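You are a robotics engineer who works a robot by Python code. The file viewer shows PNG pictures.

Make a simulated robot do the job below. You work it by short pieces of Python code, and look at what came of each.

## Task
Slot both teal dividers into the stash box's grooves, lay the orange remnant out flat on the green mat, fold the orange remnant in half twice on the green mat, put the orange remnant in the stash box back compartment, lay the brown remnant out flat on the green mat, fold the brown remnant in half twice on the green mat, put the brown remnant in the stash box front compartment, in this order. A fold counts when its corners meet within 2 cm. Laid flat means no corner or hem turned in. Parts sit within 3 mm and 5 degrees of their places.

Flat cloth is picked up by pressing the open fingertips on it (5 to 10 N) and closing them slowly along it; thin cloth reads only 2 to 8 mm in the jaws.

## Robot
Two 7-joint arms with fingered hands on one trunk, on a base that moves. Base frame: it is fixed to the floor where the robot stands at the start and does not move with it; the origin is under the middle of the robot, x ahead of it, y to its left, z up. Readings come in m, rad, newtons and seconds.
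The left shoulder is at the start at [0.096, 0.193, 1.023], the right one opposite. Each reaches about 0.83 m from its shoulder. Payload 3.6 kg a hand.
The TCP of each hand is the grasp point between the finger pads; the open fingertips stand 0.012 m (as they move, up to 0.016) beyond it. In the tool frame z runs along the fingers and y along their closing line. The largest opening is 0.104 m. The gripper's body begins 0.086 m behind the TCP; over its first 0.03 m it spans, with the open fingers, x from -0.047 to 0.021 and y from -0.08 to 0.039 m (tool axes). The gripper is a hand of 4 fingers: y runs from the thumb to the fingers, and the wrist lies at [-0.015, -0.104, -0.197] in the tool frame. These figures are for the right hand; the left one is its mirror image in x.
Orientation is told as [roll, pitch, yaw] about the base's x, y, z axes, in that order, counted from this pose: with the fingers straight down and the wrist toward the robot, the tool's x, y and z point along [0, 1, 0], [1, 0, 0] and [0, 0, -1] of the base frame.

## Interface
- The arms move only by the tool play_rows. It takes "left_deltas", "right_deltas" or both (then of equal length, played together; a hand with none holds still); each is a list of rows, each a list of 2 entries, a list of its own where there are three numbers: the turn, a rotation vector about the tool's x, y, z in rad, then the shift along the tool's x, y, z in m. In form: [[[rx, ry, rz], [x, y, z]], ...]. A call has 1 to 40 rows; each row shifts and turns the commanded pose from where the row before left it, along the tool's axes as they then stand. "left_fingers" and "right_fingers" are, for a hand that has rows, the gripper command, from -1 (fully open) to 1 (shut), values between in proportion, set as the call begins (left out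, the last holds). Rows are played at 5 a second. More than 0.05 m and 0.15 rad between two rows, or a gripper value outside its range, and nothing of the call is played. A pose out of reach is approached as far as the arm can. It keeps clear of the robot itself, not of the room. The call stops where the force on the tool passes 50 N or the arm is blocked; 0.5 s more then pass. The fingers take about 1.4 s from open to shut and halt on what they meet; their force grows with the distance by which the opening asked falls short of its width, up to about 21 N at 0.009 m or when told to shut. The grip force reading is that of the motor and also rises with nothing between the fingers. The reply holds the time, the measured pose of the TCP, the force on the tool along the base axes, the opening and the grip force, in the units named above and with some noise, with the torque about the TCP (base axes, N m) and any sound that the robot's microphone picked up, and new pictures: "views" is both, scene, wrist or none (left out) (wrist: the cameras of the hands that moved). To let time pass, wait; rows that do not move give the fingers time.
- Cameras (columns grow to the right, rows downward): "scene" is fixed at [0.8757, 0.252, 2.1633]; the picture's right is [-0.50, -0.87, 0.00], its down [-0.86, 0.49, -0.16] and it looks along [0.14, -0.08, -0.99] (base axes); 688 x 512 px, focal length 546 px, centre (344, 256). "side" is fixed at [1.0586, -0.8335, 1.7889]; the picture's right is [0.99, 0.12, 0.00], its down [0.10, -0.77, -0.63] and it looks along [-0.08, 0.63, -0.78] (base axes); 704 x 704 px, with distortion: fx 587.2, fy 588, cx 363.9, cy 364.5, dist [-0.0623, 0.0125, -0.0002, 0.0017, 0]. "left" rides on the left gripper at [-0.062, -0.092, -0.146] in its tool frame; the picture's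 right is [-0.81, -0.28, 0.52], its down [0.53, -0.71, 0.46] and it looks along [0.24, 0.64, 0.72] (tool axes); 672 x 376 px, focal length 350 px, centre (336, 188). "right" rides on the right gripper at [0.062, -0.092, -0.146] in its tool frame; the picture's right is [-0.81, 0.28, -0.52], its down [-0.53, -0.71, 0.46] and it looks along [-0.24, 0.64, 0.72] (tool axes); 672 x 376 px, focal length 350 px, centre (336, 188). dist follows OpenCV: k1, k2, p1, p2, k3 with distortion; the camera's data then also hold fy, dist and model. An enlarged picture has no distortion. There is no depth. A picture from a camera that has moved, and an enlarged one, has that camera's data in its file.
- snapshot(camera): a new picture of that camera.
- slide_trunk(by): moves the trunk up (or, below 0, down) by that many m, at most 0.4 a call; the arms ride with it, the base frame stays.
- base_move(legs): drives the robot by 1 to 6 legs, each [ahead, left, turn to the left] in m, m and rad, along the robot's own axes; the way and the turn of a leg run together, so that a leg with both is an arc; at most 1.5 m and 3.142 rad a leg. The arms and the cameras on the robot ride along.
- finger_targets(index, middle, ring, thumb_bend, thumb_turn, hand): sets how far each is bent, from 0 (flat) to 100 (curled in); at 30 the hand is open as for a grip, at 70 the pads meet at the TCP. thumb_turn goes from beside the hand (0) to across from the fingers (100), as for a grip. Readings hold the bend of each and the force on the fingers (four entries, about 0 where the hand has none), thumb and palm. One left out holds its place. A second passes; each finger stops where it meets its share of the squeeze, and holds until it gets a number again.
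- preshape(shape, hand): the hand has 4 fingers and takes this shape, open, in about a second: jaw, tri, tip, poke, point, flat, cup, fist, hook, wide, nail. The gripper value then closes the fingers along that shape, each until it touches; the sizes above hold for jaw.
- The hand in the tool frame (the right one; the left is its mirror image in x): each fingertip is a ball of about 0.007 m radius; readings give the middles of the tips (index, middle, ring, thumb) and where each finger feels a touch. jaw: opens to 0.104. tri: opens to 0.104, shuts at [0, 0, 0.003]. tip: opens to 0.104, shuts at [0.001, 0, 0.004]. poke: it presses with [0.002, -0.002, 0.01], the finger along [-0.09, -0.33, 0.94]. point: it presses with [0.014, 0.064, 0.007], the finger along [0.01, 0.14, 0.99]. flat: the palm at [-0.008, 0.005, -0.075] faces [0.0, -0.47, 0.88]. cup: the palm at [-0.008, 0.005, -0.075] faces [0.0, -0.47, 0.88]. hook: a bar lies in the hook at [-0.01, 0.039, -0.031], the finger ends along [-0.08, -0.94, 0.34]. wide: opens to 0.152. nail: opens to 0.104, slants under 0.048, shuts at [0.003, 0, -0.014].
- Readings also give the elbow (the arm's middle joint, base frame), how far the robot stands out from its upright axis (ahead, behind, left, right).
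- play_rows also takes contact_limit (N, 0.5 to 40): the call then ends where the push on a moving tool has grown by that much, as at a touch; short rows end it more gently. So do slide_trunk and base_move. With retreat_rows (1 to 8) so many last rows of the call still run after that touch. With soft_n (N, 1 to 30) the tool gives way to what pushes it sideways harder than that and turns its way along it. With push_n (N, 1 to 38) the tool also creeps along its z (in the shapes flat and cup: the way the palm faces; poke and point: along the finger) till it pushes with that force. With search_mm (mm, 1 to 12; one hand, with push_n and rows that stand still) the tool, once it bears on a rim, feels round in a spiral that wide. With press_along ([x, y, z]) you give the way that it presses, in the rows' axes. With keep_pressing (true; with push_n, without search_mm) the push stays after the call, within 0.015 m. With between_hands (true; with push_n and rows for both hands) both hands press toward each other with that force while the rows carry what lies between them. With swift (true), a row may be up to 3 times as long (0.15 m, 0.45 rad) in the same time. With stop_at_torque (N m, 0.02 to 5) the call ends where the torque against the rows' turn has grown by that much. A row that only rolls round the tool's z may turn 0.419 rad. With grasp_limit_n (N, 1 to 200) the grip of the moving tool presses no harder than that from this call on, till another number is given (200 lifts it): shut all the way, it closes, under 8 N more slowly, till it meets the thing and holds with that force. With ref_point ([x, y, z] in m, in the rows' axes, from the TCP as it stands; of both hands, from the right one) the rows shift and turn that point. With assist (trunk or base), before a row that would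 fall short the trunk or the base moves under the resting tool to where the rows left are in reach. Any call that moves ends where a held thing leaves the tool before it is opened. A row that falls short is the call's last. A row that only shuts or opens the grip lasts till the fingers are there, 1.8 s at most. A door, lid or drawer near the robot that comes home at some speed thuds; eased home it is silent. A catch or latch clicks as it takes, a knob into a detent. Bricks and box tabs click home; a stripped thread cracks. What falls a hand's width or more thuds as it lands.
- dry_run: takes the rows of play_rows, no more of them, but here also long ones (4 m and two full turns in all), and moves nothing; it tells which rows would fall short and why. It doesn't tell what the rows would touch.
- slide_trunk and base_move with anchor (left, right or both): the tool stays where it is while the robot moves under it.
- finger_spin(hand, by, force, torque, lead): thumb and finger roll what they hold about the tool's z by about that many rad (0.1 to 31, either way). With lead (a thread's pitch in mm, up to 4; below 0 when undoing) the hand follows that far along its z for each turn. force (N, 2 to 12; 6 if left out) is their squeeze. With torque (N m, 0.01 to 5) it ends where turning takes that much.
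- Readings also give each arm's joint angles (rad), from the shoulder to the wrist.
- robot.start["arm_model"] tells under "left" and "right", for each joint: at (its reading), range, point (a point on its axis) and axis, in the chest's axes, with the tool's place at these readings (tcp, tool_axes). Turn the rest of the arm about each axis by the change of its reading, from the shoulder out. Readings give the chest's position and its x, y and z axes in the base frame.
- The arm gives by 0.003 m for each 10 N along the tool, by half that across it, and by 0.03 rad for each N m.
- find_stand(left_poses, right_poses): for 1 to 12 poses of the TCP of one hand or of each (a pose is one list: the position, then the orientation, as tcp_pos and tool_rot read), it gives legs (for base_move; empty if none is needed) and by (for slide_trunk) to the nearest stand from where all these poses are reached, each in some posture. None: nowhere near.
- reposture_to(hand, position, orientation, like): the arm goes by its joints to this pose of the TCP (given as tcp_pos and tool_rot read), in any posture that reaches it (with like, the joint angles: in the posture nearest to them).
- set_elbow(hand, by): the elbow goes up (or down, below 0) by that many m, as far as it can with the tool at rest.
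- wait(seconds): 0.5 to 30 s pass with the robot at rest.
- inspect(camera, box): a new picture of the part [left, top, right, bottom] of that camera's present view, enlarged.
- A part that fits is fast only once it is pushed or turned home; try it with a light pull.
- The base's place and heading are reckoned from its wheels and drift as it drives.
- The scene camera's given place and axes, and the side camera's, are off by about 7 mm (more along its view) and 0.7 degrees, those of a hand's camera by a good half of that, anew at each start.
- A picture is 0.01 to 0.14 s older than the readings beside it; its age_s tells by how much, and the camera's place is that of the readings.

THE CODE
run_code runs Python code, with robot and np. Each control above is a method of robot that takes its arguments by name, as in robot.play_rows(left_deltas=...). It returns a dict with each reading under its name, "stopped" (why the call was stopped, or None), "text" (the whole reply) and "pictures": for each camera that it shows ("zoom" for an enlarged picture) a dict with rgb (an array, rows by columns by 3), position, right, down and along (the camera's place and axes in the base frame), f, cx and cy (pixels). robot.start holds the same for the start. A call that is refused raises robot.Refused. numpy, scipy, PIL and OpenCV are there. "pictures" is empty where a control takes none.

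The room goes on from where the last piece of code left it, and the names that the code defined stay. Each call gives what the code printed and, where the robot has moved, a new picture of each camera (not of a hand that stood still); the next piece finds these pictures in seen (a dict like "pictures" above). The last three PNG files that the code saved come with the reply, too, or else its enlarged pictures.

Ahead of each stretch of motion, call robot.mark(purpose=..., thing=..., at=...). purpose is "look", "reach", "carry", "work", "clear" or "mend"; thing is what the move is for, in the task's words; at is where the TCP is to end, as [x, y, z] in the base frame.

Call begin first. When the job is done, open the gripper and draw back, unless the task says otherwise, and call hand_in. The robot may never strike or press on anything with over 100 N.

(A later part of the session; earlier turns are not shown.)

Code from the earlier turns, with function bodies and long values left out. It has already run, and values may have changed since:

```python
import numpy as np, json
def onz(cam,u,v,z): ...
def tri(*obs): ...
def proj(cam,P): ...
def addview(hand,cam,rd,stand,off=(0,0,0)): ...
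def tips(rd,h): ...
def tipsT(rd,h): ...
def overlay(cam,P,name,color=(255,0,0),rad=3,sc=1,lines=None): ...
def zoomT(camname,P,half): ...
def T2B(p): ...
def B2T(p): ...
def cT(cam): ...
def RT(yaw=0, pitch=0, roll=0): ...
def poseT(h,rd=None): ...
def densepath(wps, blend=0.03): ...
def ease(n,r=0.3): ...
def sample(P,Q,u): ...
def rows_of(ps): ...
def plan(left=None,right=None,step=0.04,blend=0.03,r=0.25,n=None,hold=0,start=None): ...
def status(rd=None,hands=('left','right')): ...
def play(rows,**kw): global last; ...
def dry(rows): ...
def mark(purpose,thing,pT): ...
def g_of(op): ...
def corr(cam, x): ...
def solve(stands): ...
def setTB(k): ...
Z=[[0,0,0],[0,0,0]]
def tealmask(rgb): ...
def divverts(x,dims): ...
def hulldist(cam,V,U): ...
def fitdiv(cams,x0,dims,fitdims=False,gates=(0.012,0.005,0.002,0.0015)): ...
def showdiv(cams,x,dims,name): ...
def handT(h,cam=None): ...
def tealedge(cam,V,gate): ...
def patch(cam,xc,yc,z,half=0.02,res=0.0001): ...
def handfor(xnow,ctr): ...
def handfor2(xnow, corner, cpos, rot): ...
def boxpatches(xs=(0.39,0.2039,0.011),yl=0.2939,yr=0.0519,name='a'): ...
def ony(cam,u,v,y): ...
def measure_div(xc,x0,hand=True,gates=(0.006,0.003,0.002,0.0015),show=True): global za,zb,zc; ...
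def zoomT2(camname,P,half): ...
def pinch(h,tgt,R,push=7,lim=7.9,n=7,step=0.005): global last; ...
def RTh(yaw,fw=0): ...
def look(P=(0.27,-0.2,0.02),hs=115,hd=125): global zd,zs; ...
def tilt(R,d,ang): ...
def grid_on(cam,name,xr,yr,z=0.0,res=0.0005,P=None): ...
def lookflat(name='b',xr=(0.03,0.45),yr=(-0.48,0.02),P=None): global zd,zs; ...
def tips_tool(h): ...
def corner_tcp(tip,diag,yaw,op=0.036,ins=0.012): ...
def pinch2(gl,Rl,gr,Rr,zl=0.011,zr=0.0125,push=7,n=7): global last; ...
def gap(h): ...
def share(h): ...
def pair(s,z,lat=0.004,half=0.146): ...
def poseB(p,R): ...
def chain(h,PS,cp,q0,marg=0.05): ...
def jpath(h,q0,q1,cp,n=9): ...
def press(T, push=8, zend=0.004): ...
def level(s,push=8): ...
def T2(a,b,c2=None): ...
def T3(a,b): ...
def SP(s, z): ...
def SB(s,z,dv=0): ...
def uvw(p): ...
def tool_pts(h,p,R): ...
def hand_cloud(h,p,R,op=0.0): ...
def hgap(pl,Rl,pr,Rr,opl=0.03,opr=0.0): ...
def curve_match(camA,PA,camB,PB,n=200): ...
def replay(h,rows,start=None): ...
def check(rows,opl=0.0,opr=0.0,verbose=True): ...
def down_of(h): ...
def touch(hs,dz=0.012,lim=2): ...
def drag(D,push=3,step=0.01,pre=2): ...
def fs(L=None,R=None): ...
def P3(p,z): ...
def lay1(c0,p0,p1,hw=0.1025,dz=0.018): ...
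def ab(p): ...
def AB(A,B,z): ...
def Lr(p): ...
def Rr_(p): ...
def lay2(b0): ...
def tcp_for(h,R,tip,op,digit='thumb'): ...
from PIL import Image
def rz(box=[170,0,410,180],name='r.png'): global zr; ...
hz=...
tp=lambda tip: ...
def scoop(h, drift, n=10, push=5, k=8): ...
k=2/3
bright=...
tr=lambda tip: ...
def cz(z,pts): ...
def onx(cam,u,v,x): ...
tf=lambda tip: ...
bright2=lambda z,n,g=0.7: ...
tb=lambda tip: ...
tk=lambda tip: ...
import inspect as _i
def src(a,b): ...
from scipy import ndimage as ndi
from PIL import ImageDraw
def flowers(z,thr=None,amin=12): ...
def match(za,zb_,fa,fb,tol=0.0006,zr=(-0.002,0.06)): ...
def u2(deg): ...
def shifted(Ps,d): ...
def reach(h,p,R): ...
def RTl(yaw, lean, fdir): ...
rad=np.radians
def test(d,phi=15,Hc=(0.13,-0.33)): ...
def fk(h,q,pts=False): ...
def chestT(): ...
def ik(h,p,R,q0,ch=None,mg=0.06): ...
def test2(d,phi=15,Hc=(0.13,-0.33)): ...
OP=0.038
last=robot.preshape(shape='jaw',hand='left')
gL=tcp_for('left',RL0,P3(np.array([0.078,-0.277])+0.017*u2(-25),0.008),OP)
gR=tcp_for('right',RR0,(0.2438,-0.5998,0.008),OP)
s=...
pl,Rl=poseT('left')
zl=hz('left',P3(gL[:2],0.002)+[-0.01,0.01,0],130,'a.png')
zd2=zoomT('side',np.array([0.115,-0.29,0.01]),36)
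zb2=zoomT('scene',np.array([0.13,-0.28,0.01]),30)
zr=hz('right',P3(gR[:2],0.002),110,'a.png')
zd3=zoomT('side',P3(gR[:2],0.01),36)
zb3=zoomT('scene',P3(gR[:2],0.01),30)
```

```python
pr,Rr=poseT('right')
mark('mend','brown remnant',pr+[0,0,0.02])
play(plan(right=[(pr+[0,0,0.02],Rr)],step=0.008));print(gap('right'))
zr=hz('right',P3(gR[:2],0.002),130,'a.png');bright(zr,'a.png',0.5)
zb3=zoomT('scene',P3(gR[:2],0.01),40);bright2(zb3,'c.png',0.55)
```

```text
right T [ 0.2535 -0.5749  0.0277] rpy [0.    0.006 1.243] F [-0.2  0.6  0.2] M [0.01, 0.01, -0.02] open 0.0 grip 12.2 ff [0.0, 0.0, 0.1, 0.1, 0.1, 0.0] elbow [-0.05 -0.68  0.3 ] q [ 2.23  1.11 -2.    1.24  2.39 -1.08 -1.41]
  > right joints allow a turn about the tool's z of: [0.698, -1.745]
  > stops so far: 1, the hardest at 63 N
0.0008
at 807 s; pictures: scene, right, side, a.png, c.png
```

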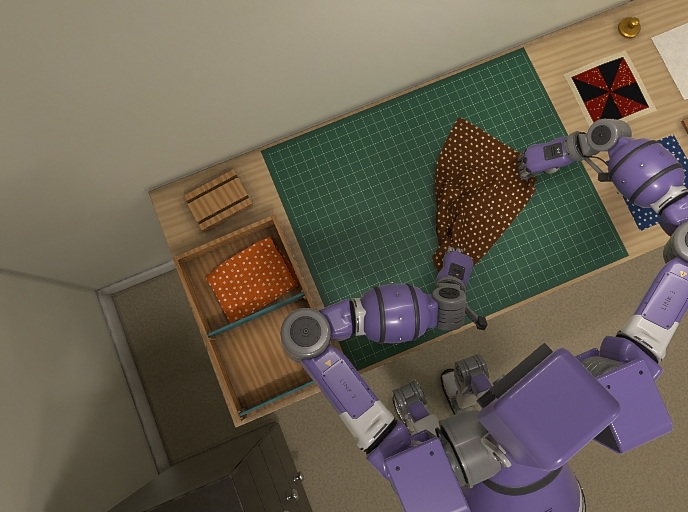

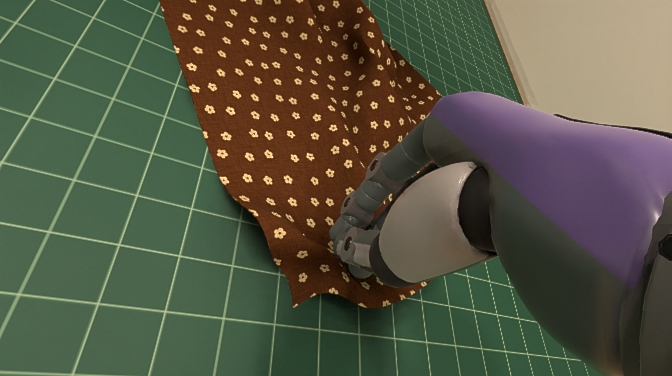

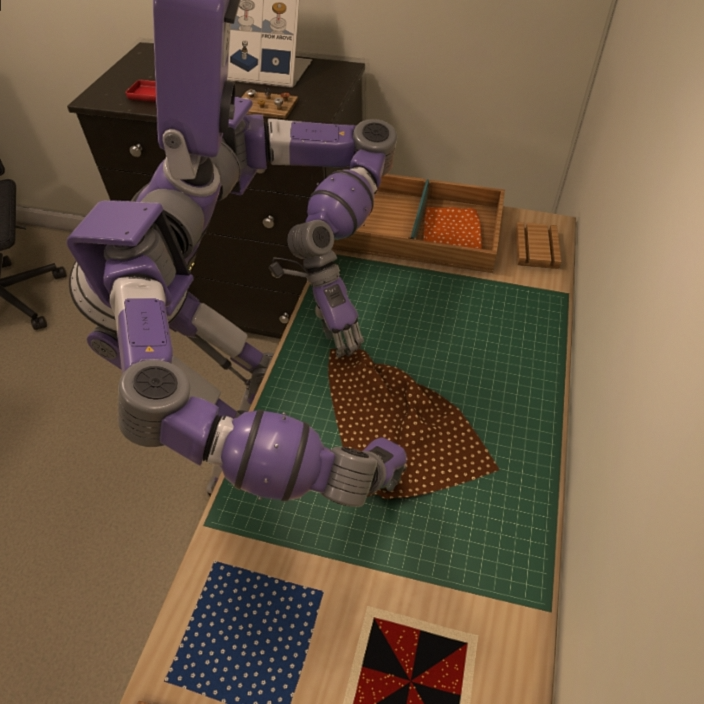

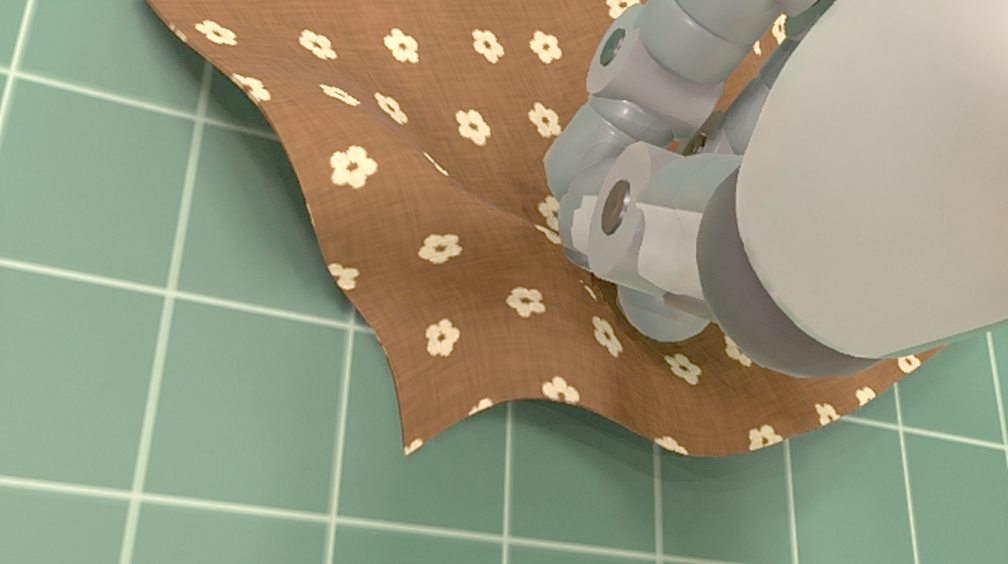

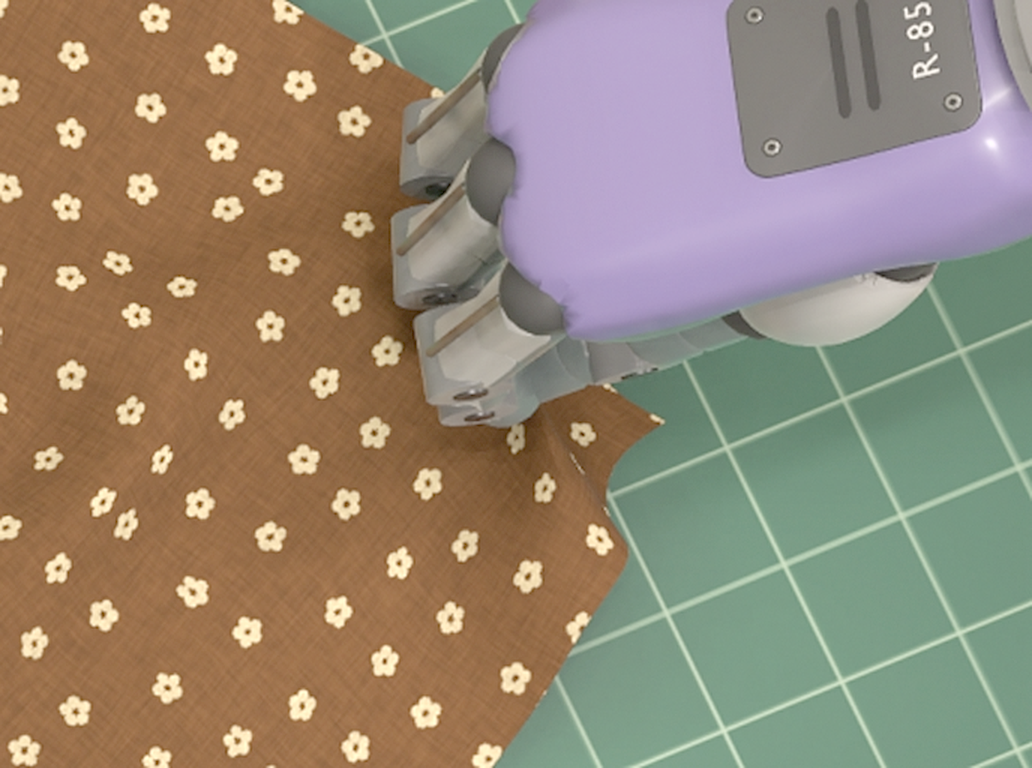

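```python
pr,Rr=poseT('right')
play(plan(right=[(pr+[0.001,0.004,0.012],Rr)],n=3),right_fingers=g_of(0.05))
zr=hz('right',P3(gR[:2],0.002)+[0,0.005,0],130,'a.png');bright(zr,'a.png',0.5)
zb3=zoomT('scene',P3(gR[:2],0.01),40);bright2(zb3,'c.png',0.55)
print(tipsT(last,'right'))
```

```text
right T [ 0.2544 -0.5709  0.0402] rpy [0.001 0.008 1.245] F [-0.3 -0.2  0.7] M [0.01, 0.01, 0.0] open 0.0494 grip 0.0 ff [0.1, 0.0, 0.0, 0.0, 0.0, 0.1] elbow [-0.05 -0.68  0.31] q [ 2.26  1.12 -1.99  1.26  2.37 -1.1  -1.37]
  > right joints allow a turn about the tool's z of: [4.014, -1.745]
  > stops so far: 1, the hardest at 63 N
[[ 0.2588 -0.5381  0.0361]
 [ 0.275  -0.5439  0.0369]
 [ 0.2912 -0.5485  0.0405]
 [ 0.2441 -0.6015  0.0378]]
at 808 s; pictures: scene, right, side, a.png, c.png
```

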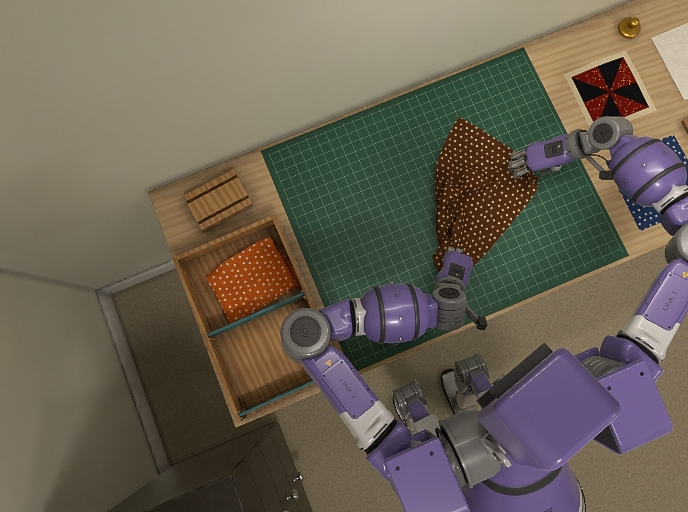

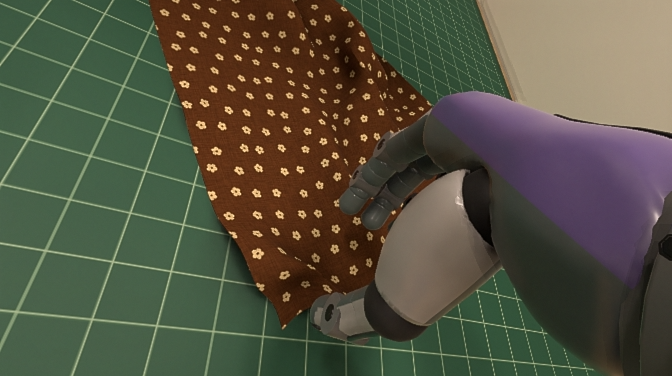

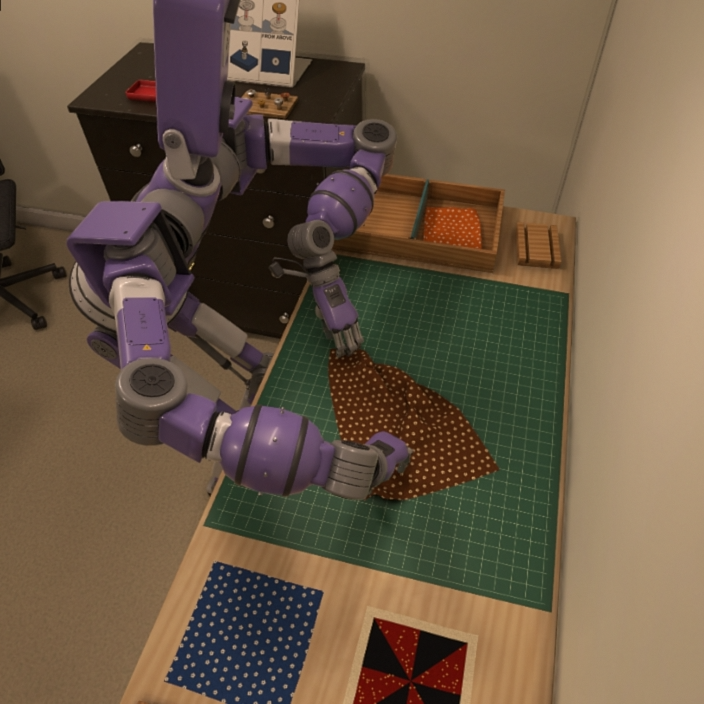

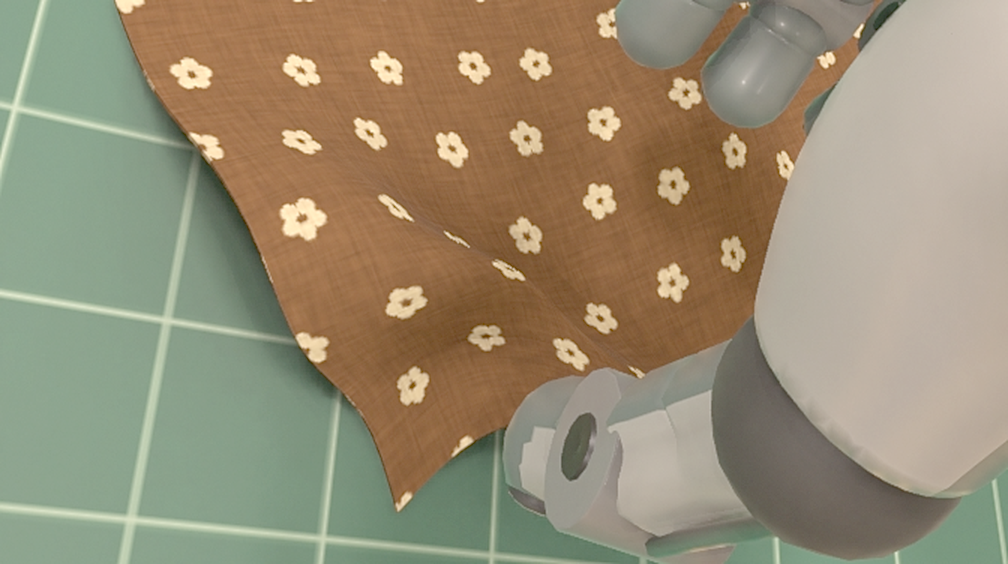

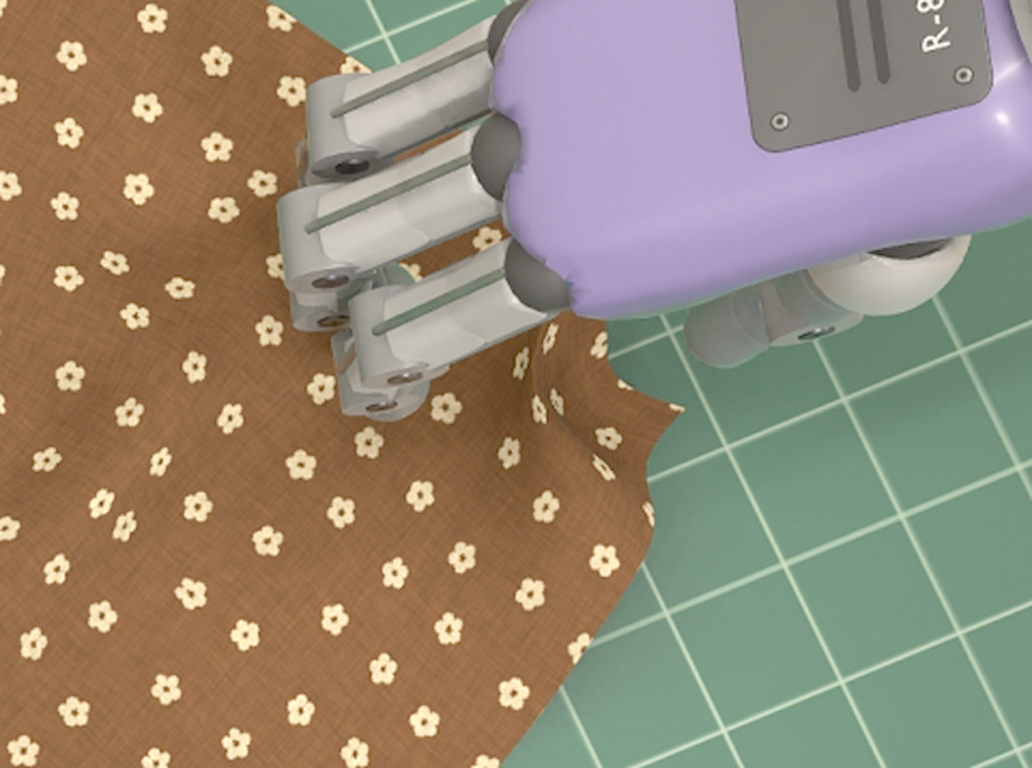

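```python
for nm,u,v in [('tip',(398,513),(684,407)),('f',(412,386),(608,438)),('hemf',(311,347),(648,513)),('f',(405,302),(603,467)),('f',(302,218),(604,560)),('f',(486,337),(557,402)),('f',(394,208),(545,507)),('f',(456,240),(510,452)),('f',(508,270),(539,408)),('f',(570,353),(550,338)),('f',(462,446),(624,385)),('f',(369,133),(461,557)),('f',(452,149),(420,495)),('f',(525,235),(446,408)),('f',(300,141),(529,594))]:
    r=tri((zr,u[0]*k,u[1]*k),(zb3,v[0]/1.5,v[1]/1.5));print(nm,r[0].round(4),r[1][0])
zl=hz('left',P3(gL[:2],0.002)+[-0.01,0.01,0],130,'a.png')
print('N',tri((zl,596*k,423*k),(zd2,329/1.5,480/1.5)),'hem',onz(zl,650*k,20*k,0.002),onz(zl,610*k,247*k,0.002),'side',onz(zl,548*k,421*k,0.002))
for u,v in [((562,352),(367,528)),((527,247),(420,612)),((456,238),(510,620)),((368,218),(626,628)),((434,141),(553,703)),((513,138),(446,701)),((595,145),(344,693)),((481,74),(502,770)),((566,53),(394,788)),((353,120),(656,697))]:
    r=tri((zl,u[0]*k,u[1]*k),(zd2,v[0]/1.5,v[1]/1.5));print(r[0].round(4),r[1][0])
```

```text
tip [ 0.2385 -0.6046  0.0011] 0.0006
f [ 0.2383 -0.5876  0.0026] 0.0005
hemf [ 0.2209 -0.5859  0.0078] 0.0006
f [ 0.2318 -0.5793  0.0134] 0.0007
f [ 0.2149 -0.5709  0.015 ] 0.0005
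f [ 0.248  -0.5799  0.0063] 0.0006
f [ 0.229  -0.5658  0.0129] 0.0006
f [ 0.242  -0.5665  0.0074] 0.001
f [ 0.2469 -0.5723  0.0148] 0.0007
f [ 0.2594 -0.5818  0.0116] 0.0006
f [ 0.2467 -0.595   0.0028] 0.0006
f [ 0.2275 -0.5506  0.0034] 0.0006
f [ 0.2421 -0.5492  0.002 ] 0.0005
f [ 0.2559 -0.5612  0.0024] 0.0006
f [ 0.215  -0.5571  0.0091] 0.0006
N (array([ 0.0806, -0.2804, -0.0003]), [0.0011, 0.0011]) hem [ 0.0922 -0.342   0.002 ] [ 0.0855 -0.3054  0.002 ] side [ 0.0857 -0.2788  0.002 ]
[ 0.0889 -0.2882  0.0005] 0.0009
[ 0.1008 -0.3017  0.0005] 0.0009
[ 0.1139 -0.2999  0.0004] 0.0008
[ 0.1311 -0.2986  0.0021] 0.0008
[ 0.1243 -0.3142  0.0017] 0.0008
[ 0.1093 -0.3178  0.002 ] 0.0008
[ 0.0946 -0.3197  0.0018] 0.0008
[ 0.1204 -0.3275  0.0015] 0.0008
[ 0.1062 -0.334   0.001 ] 0.0008
[ 0.1393 -0.3132  0.0061] 0.0011
at 808 s; pictures: a.png
```

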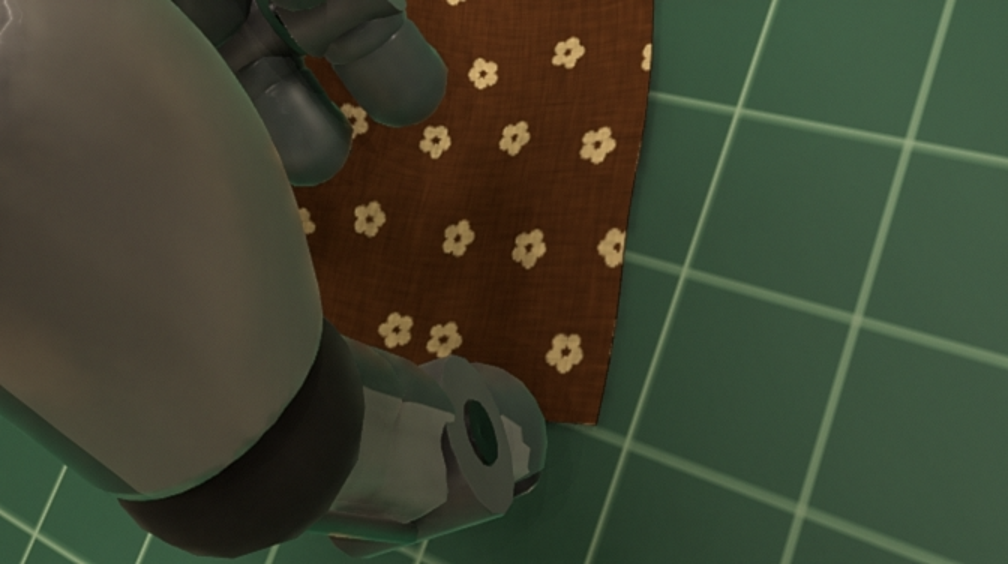

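```python
zl=hz('left',np.array([0.14,-0.36,0.002]),90,'a.png')
zd4=zoomT('side',np.array([0.14,-0.35,0.01]),34)
zb4=zoomT('scene',np.array([0.15,-0.36,0.01]),30)
def flowers2(z,amin=60,amax=4000):
    im=z['rgb'].astype(float);r,g,b=im[...,0],im[...,1],im[...,2]
    br=(r>g*1.3)&(r>b*2.0)
    ref=np.median(g[br])
    f=ndi.binary_fill_holes((g>ref*2.0)&(r>g*1.05)&(r>b*1.35))
    f=ndi.binary_opening(f,iterations=1)
    lab,n=ndi.label(f);out=[]
    for i in range(1,n+1):
        mk=lab==i;ys,xs=np.nonzero(mk)
        if amin<=len(xs)<amax and br[ndi.binary_dilation(mk,iterations=4)&~ndi.binary_dilation(mk,iterations=2)].mean()>0.6: out.append((xs.mean()+0.5,ys.mean()+0.5,len(xs)))
    return np.array(out)
f1=flowers2(zd4);f2=flowers2(zb4);f3=flowers2(zl,30);print(len(f1),len(f2),len(f3))
im=Image.fromarray((np.clip((zd4['rgb']/255.)**0.55*1.1,0,1)*255).astype(np.uint8)).resize((1056,1056),Image.LANCZOS);d=ImageDraw.Draw(im)
for (zz,ff,col,dy,tol) in((zb4,f2,(0,255,255),-10,0.0006),(zl,f3,(255,255,0),4,0.0014)):
    for pa,c in zip(f1,match(zd4,zz,f1,ff,tol,(-0.003,0.035))):
        if c: d.text((pa[0]*1.5+20,pa[1]*1.5+dy),'/'.join('%d'%round(x[2][2]*1000) for x in sorted(c,key=lambda t:t[0])),fill=col)
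tL=np.array([0.0967,-0.2907]);RL0=RT(rad(-60),0.0);gL=tcp_for('left',RL0,P3(tL,0.008),0.062)
for t in [(-0.006,0.0385),(0.011,0.0385),(0.028,0.039),(0,-0.039)]:
    P=gL+RL0@np.r_[t,0];P[2]=0.001;u,v=proj(zd4,P)[0]*1.5;d.ellipse([u-8,v-8,u+8,v+8],outline=(255,0,0),width=3)
im.save('a.png')
```

```text
69 56 33
at 808 s; pictures: a.png
```

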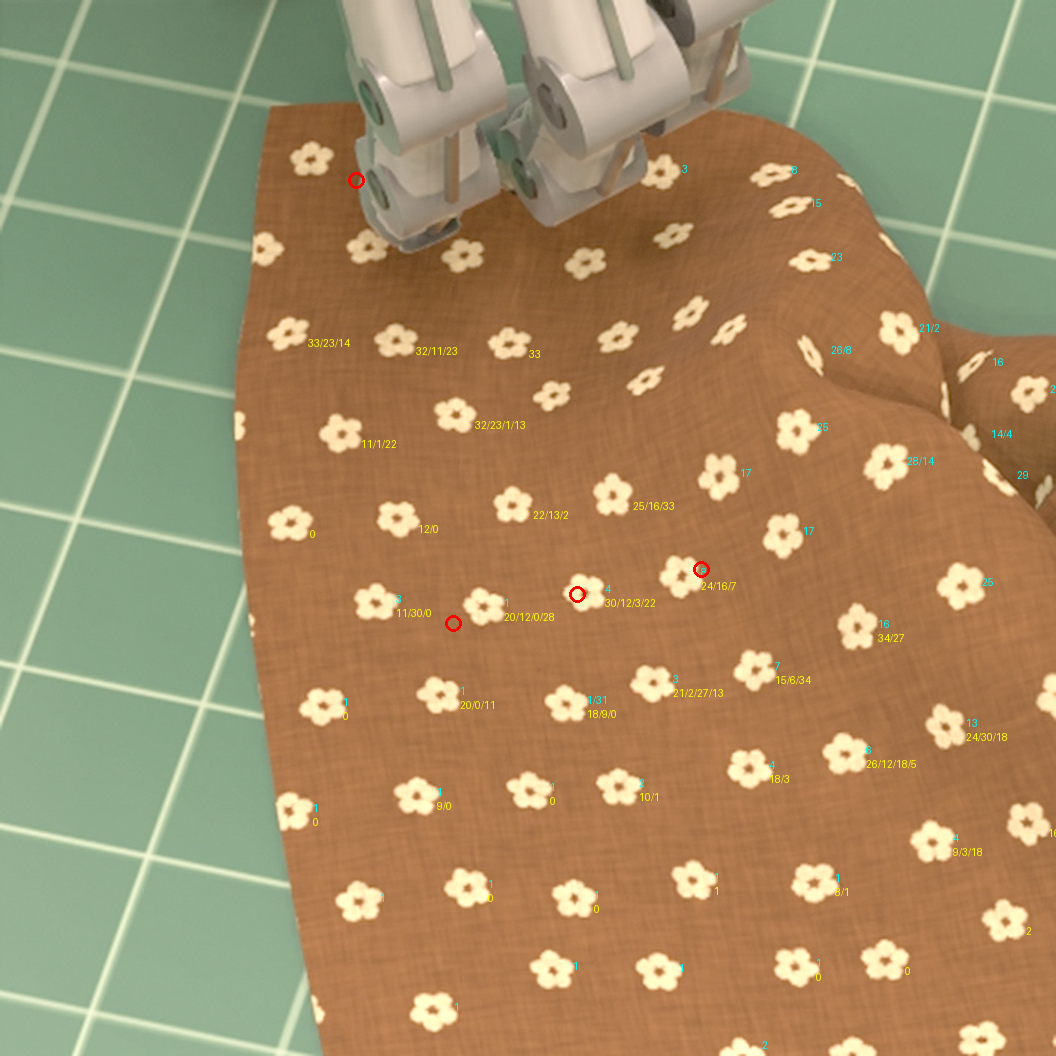

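```python
OPL=0.062
tL=np.array([0.096,-0.2912]);RL0=RT(rad(-63),0.002);gL=tcp_for('left',RL0,P3(tL,0.008),OPL)
mark('mend','brown remnant',gL)
rows=plan(left=[(P3(gL[:2],0.034),RL0),(P3(gL[:2],0.024),RL0)],n=5,blend=0.008)
if check(rows,OPL,0.05):
    play(rows,left_fingers=g_of(OPL))
    s=press({'left':(gL[:2],RL0)})
    print(tipsT(last,'left'))
```

```text
rows 5 min gap 0.164 at 4 dist [0.283 0.315] | every row is in reach
left T [ 0.1138 -0.3272  0.0224] rpy [-0.003 -0.003 -1.103] F [ 0.1  1.  -1.2] M [0.01, 0.02, -0.02] open 0.0611 grip 0.0 ff [0.0, 0.1, 0.0, 0.0, 0.0, 0.0] elbow [0.09 0.06 0.27] q [ 2.06  0.35 -1.78  2.05  0.95 -0.9   0.82]
  > left joints allow a turn about the tool's z of: [3.316, -2.269]
  > stops so far: 1, the hardest at 63 N
STOPPED: stopped in row 4 (left hand): the force on the tool changed by as much as was asked; the commanded pose now lies on the row's line, as far along as the tool got
left T [ 0.1136 -0.3263  0.0117] rpy [-0.001 -0.004 -1.098] F [-0.4  0.3  1.4] M [-0.04, 0.0, 0.01] open 0.0619 grip 0.0 ff [0.0, 0.0, 0.1, 0.1, 0.0, 0.0] elbow [0.09 0.06 0.27] q [ 2.03  0.35 -1.79  2.04  0.92 -0.89  0.82]
  > left joints allow a turn about the tool's z of: [3.316, -2.269]
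  > stops so far: 1, the hardest at 63 N
  > stopped in row 4 (left hand): the force on the tool changed by as much as was asked; the commanded pose now lies on the row's line, as far along as the tool got
left T [ 0.1145 -0.3261  0.012 ] rpy [-0.002 -0.008 -1.099] F [0.7 0.6 7.6] M [-0.02, -0.08, 0.02] open 0.0626 grip 0.1 ff [0.0, 0.0, 0.0, 0.0, 0.0, 0.0] elbow [0.09 0.06 0.27] q [ 2.03  0.35 -1.79  2.04  0.91 -0.89  0.82]
  > left joints allow a turn about the tool's z of: [3.316, -2.269]
  > stops so far: 1, the hardest at 63 N
{'left': (0.0061, 7.6)}
[[ 0.1266 -0.3624  0.0088]
 [ 0.1404 -0.3559  0.0084]
 [ 0.157  -0.3473  0.0112]
 [ 0.0969 -0.2916  0.0084]]
at 811 s; pictures: scene, left, side
```

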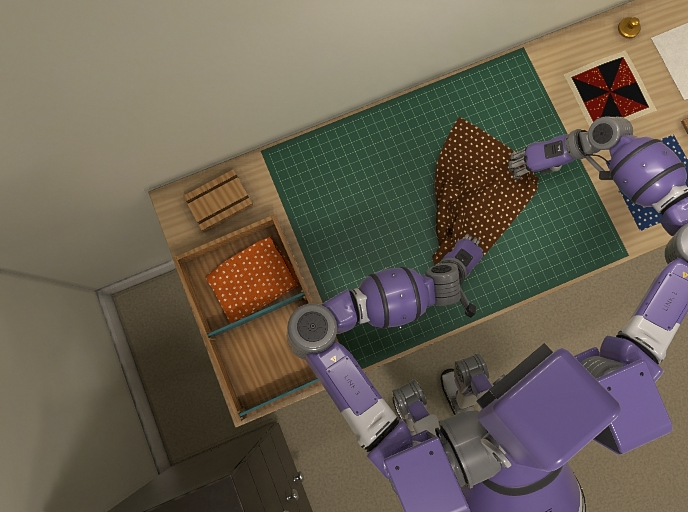

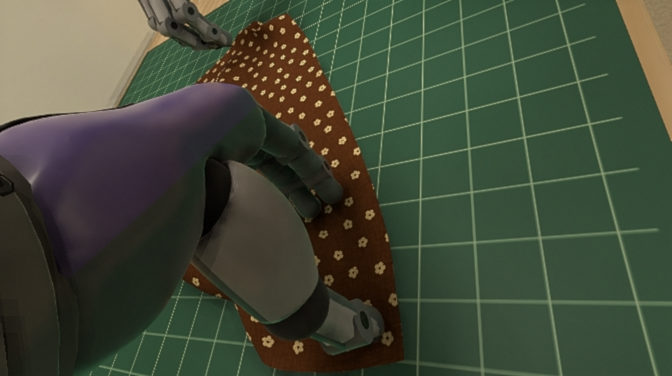

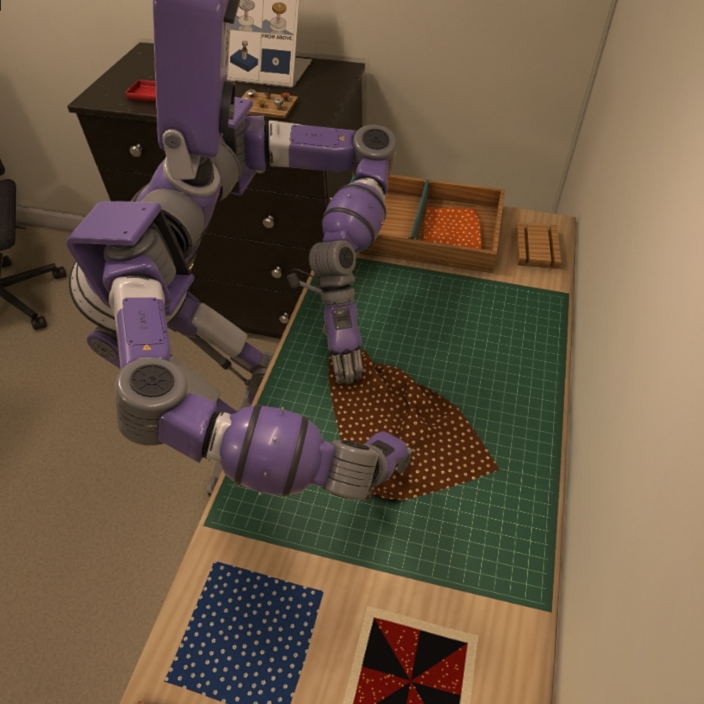

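```python
mark('work','brown remnant',poseT('left')[0])
play({'left_deltas':[Z]*10},push_n=7,left_fingers=1,grasp_limit_n=7.9)
print(gap('left'))
zl=hz('left',P3(gL[:2],0.008),110,'a.png');bright(zl,'a.png',0.5)
zd2=zoomT('side',np.array([0.12,-0.32,0.01]),36);bright2(zd2,'b.png',0.55)
zr=hz('right',P3(gR[:2],0.002)+[-0.008,0.022,0],130,'c.png');bright(zr,'c.png',0.5)
```

```text
left T [ 0.1137 -0.3274  0.0125] rpy [ 0.005 -0.009 -1.1  ] F [ 1.2 -0.1  9.7] M [0.07, -0.04, 0.03] open 0.0002 grip 0.0 ff [0.1, 0.0, 0.0, 0.0, 2.2, 0.0] elbow [0.09 0.06 0.27] q [ 2.03  0.35 -1.78  2.04  0.91 -0.89  0.82]
  > left_touch: [-, -, -, [-0.0033, -0.0176, 0.013]]
  > left joints allow a turn about the tool's z of: [3.316, -2.269]
  > stops so far: 1, the hardest at 63 N
0.0188
at 814 s; pictures: scene, left, side, a.png, b.png, c.png
```

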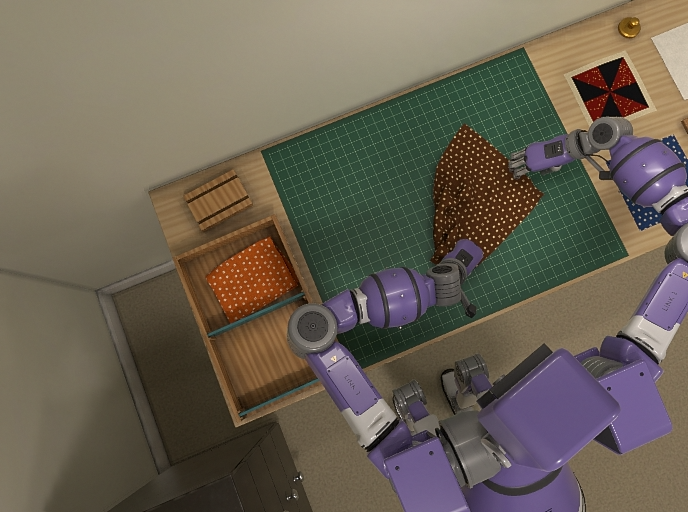

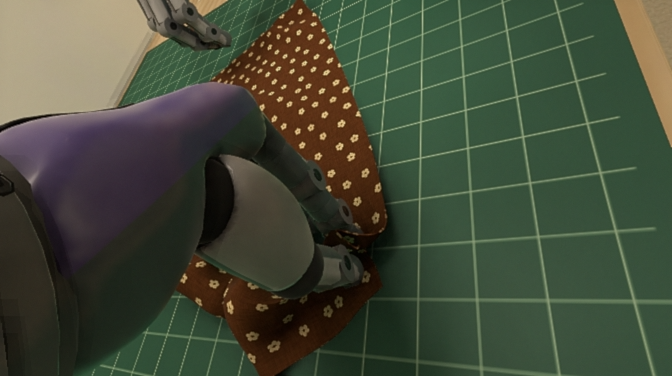

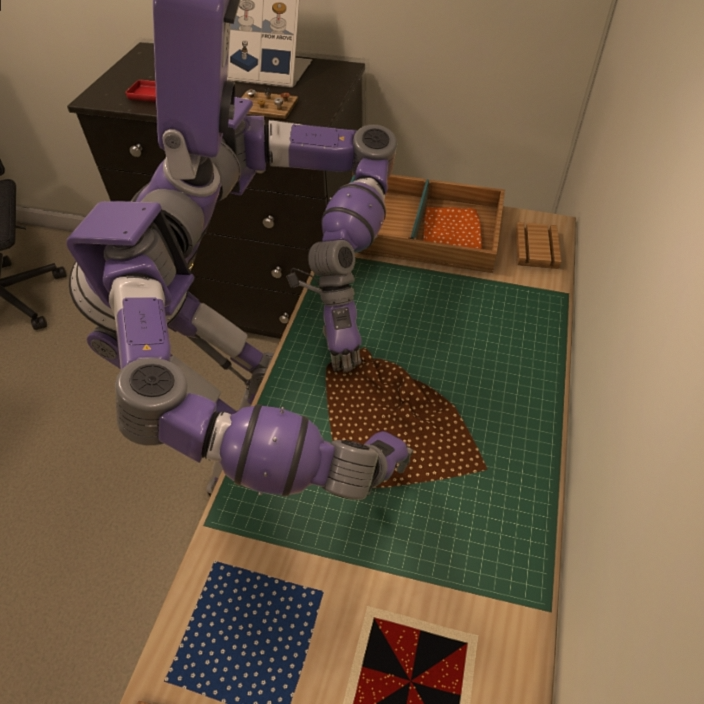

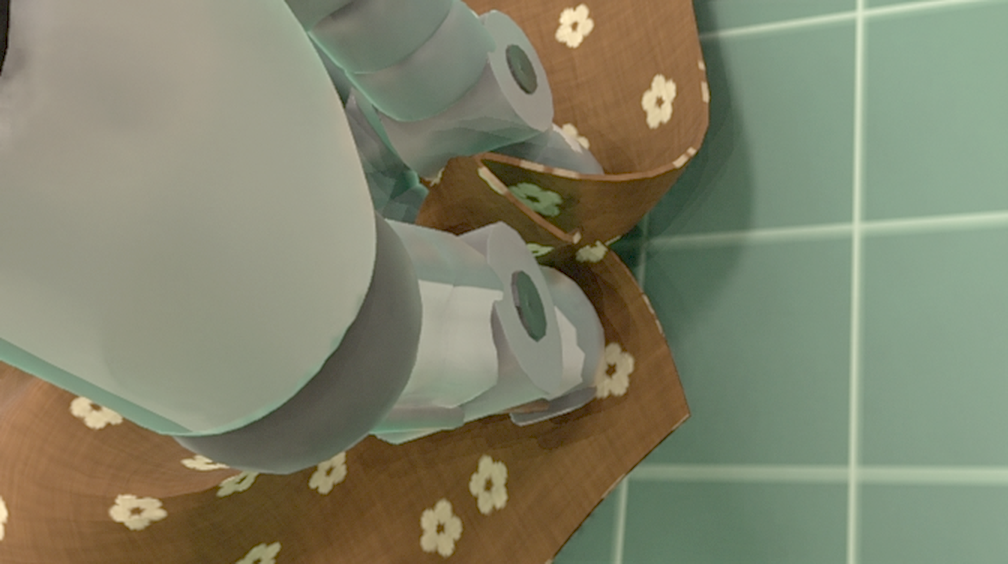

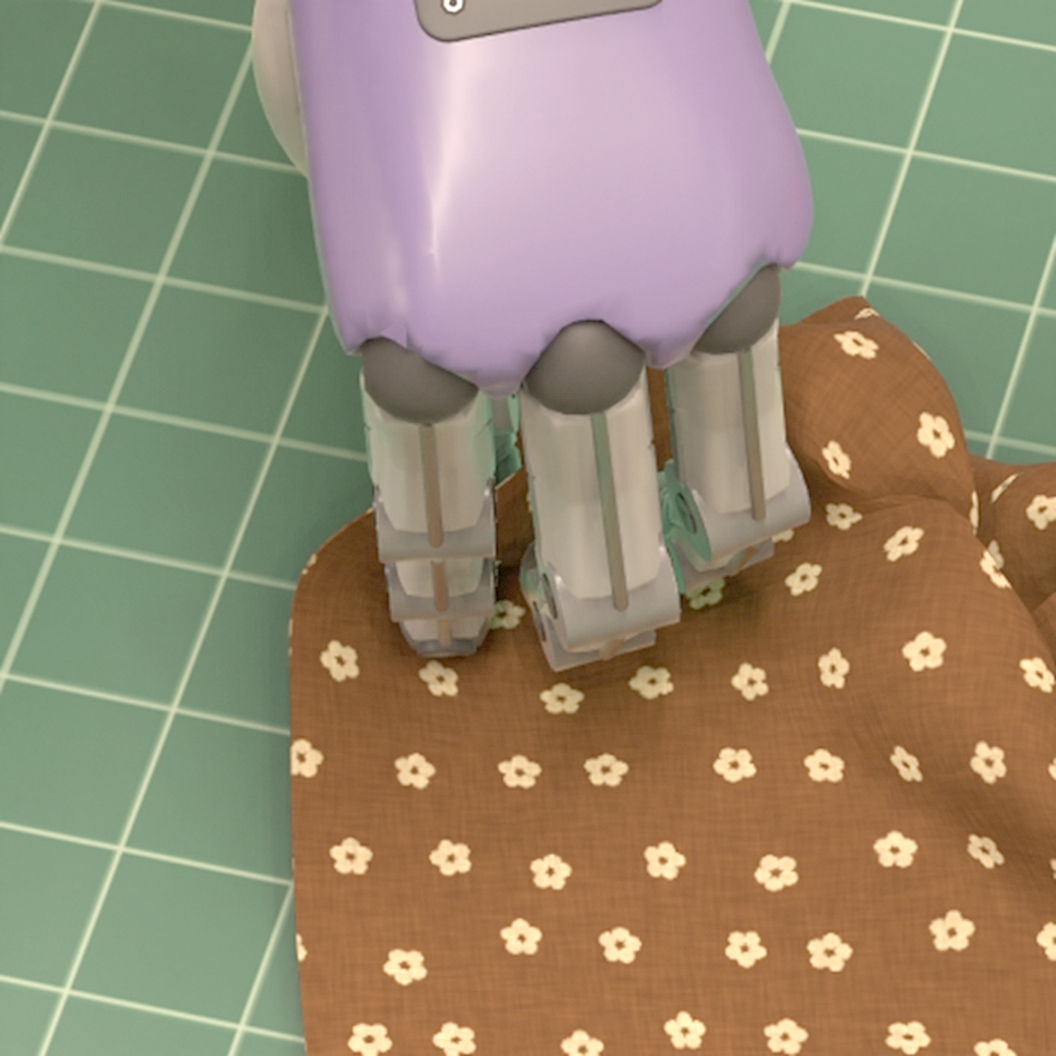

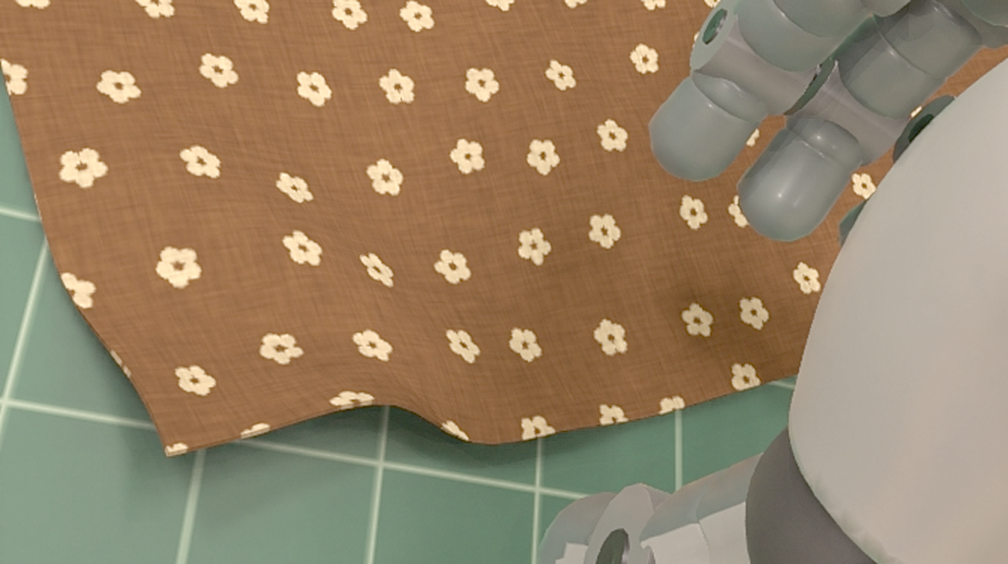

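```python
play({'left_deltas':[Z]*4},push_n=5,left_fingers=1,grasp_limit_n=12);print(gap('left'),np.array(last['left_fingertips']).round(4))
zr=hz('right',np.array([0.225,-0.555,0.002]),140,'a.png');bright(zr,'a.png',0.5)
zb3=zoomT('scene',np.array([0.225,-0.555,0.002]),40);bright2(zb3,'b.png',0.55)
zl=hz('left',P3(gL[:2],0.008),110,'c.png');bright(zl,'c.png',0.5)
```

```text
left T [ 0.1141 -0.3271  0.0129] rpy [ 0.005 -0.006 -1.1  ] F [-0.6  0.7  5.1] M [0.07, 0.01, 0.04] open 0.0002 grip 11.9 ff [0.0, 0.0, 0.0, 0.0, 0.0, 0.0] elbow [0.09 0.06 0.26] q [ 2.03  0.35 -1.78  2.05  0.91 -0.9   0.82]
  > left joints allow a turn about the tool's z of: [3.316, -2.269]
  > stops so far: 1, the hardest at 63 N
0.0149 [[-0.0084  0.0043  0.0048]
 [ 0.0107  0.0036  0.0052]
 [ 0.0286 -0.0013  0.0006]
 [ 0.     -0.0109  0.0035]]
at 815 s; pictures: scene, side, a.png, b.png, c.png
```

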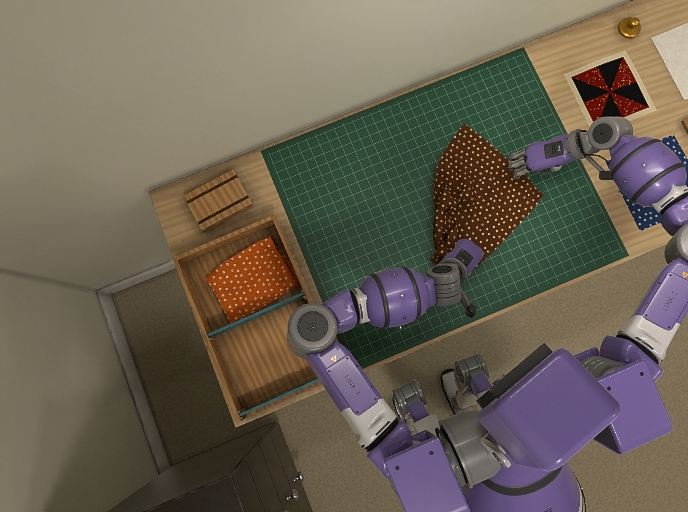

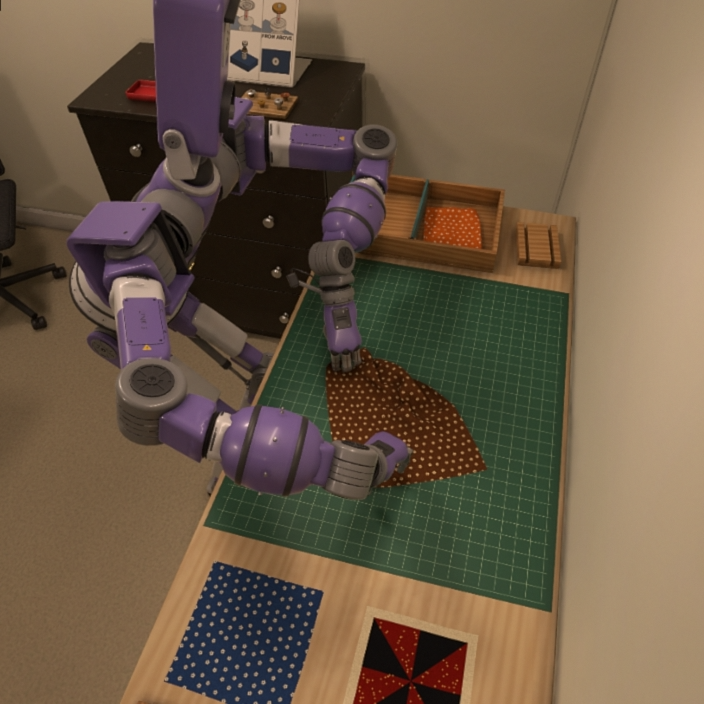

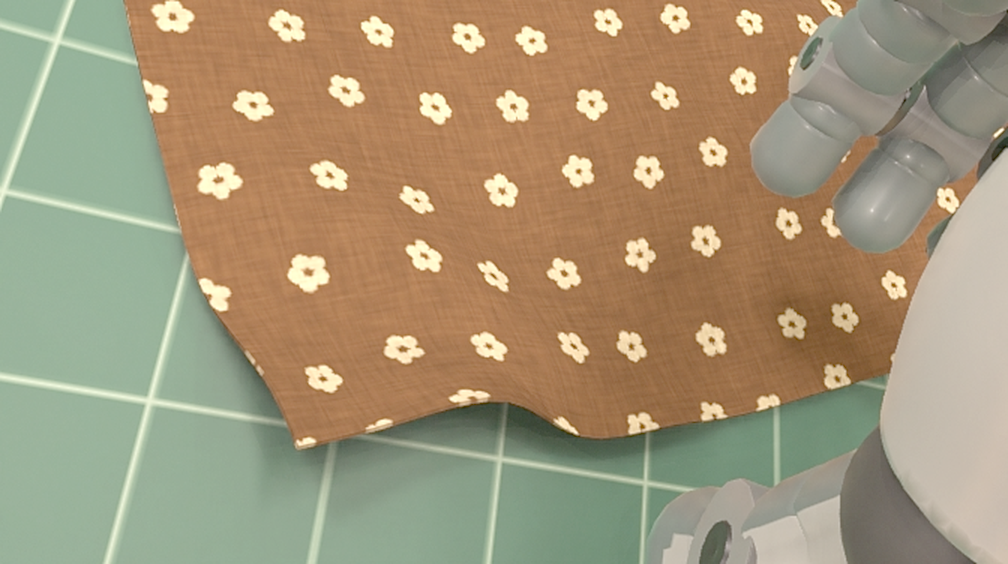

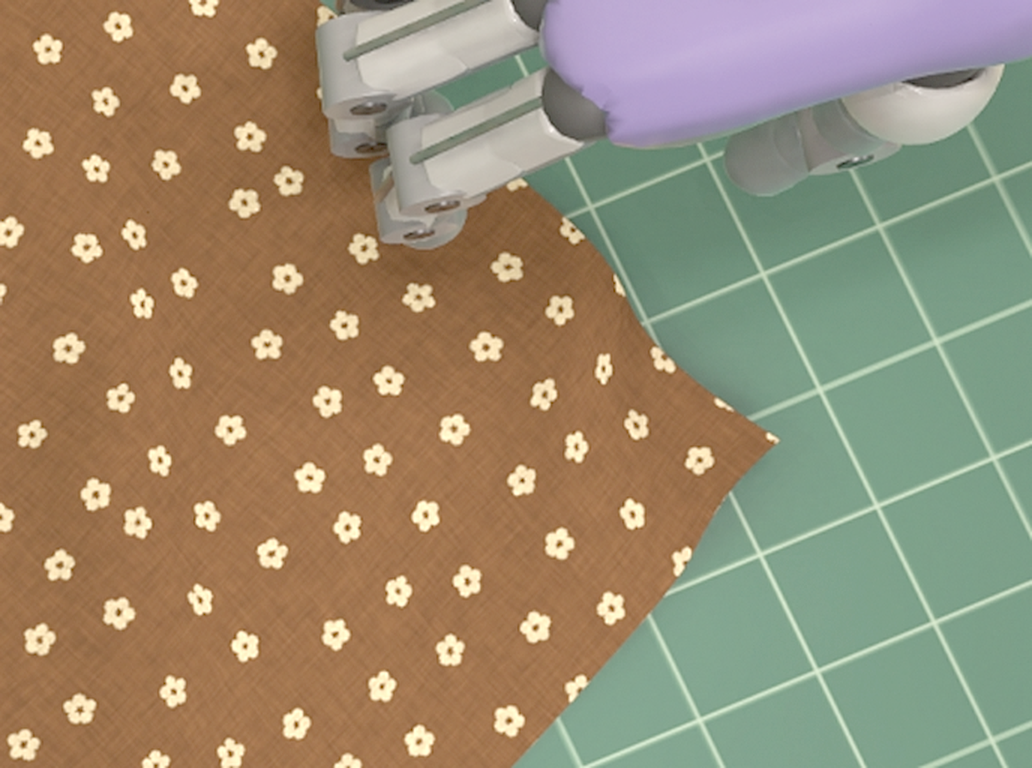

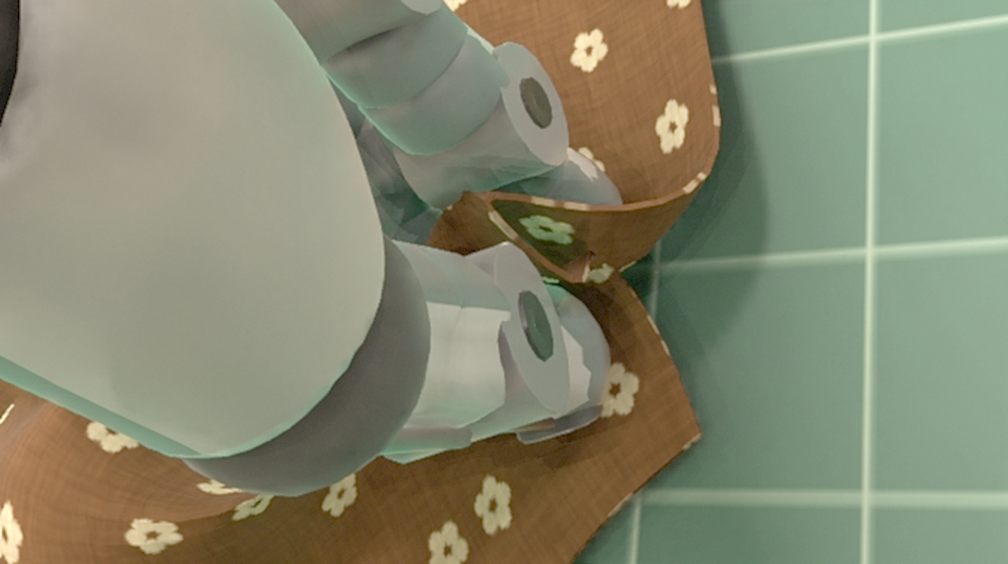

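```python
for nm,u,v in [('tip',(297,449),(779,440)),('f',(323,378),(699,460)),('f',(403,348),(637,425)),('f',(308,273),(632,514)),('f',(423,256),(575,446)),('f',(416,199),(521,481)),('f',(488,346),(603,369)),('f',(501,190),(454,429)),('hem',(156,96),(576,687)),('side',(641,422),(572,230))]:
    r=tri((zr,u[0]*k,u[1]*k),(zb3,v[0]/1.5,v[1]/1.5));print(nm,r[0].round(4),r[1][0])
```

```text
tip [ 0.1949 -0.5907  0.0151] 0.0005
f [ 0.1981 -0.5781  0.0073] 0.0005
f [ 0.2093 -0.5708  0.0055] 0.0006
f [ 0.1936 -0.5622  0.0054] 0.0006
f [ 0.2097 -0.5566  0.0081] 0.0007
f [ 0.208  -0.5455  0.0044] 0.0006
f [ 0.2218 -0.5686  0.0076] 0.0006
f [ 0.2227 -0.5388  0.0022] 0.0006
hem [ 0.1669 -0.5384  0.0027] 0.0005
side [ 0.2495 -0.5756  0.0062] 0.0007
at 815 s; pictures: none, as the robot has not moved
```

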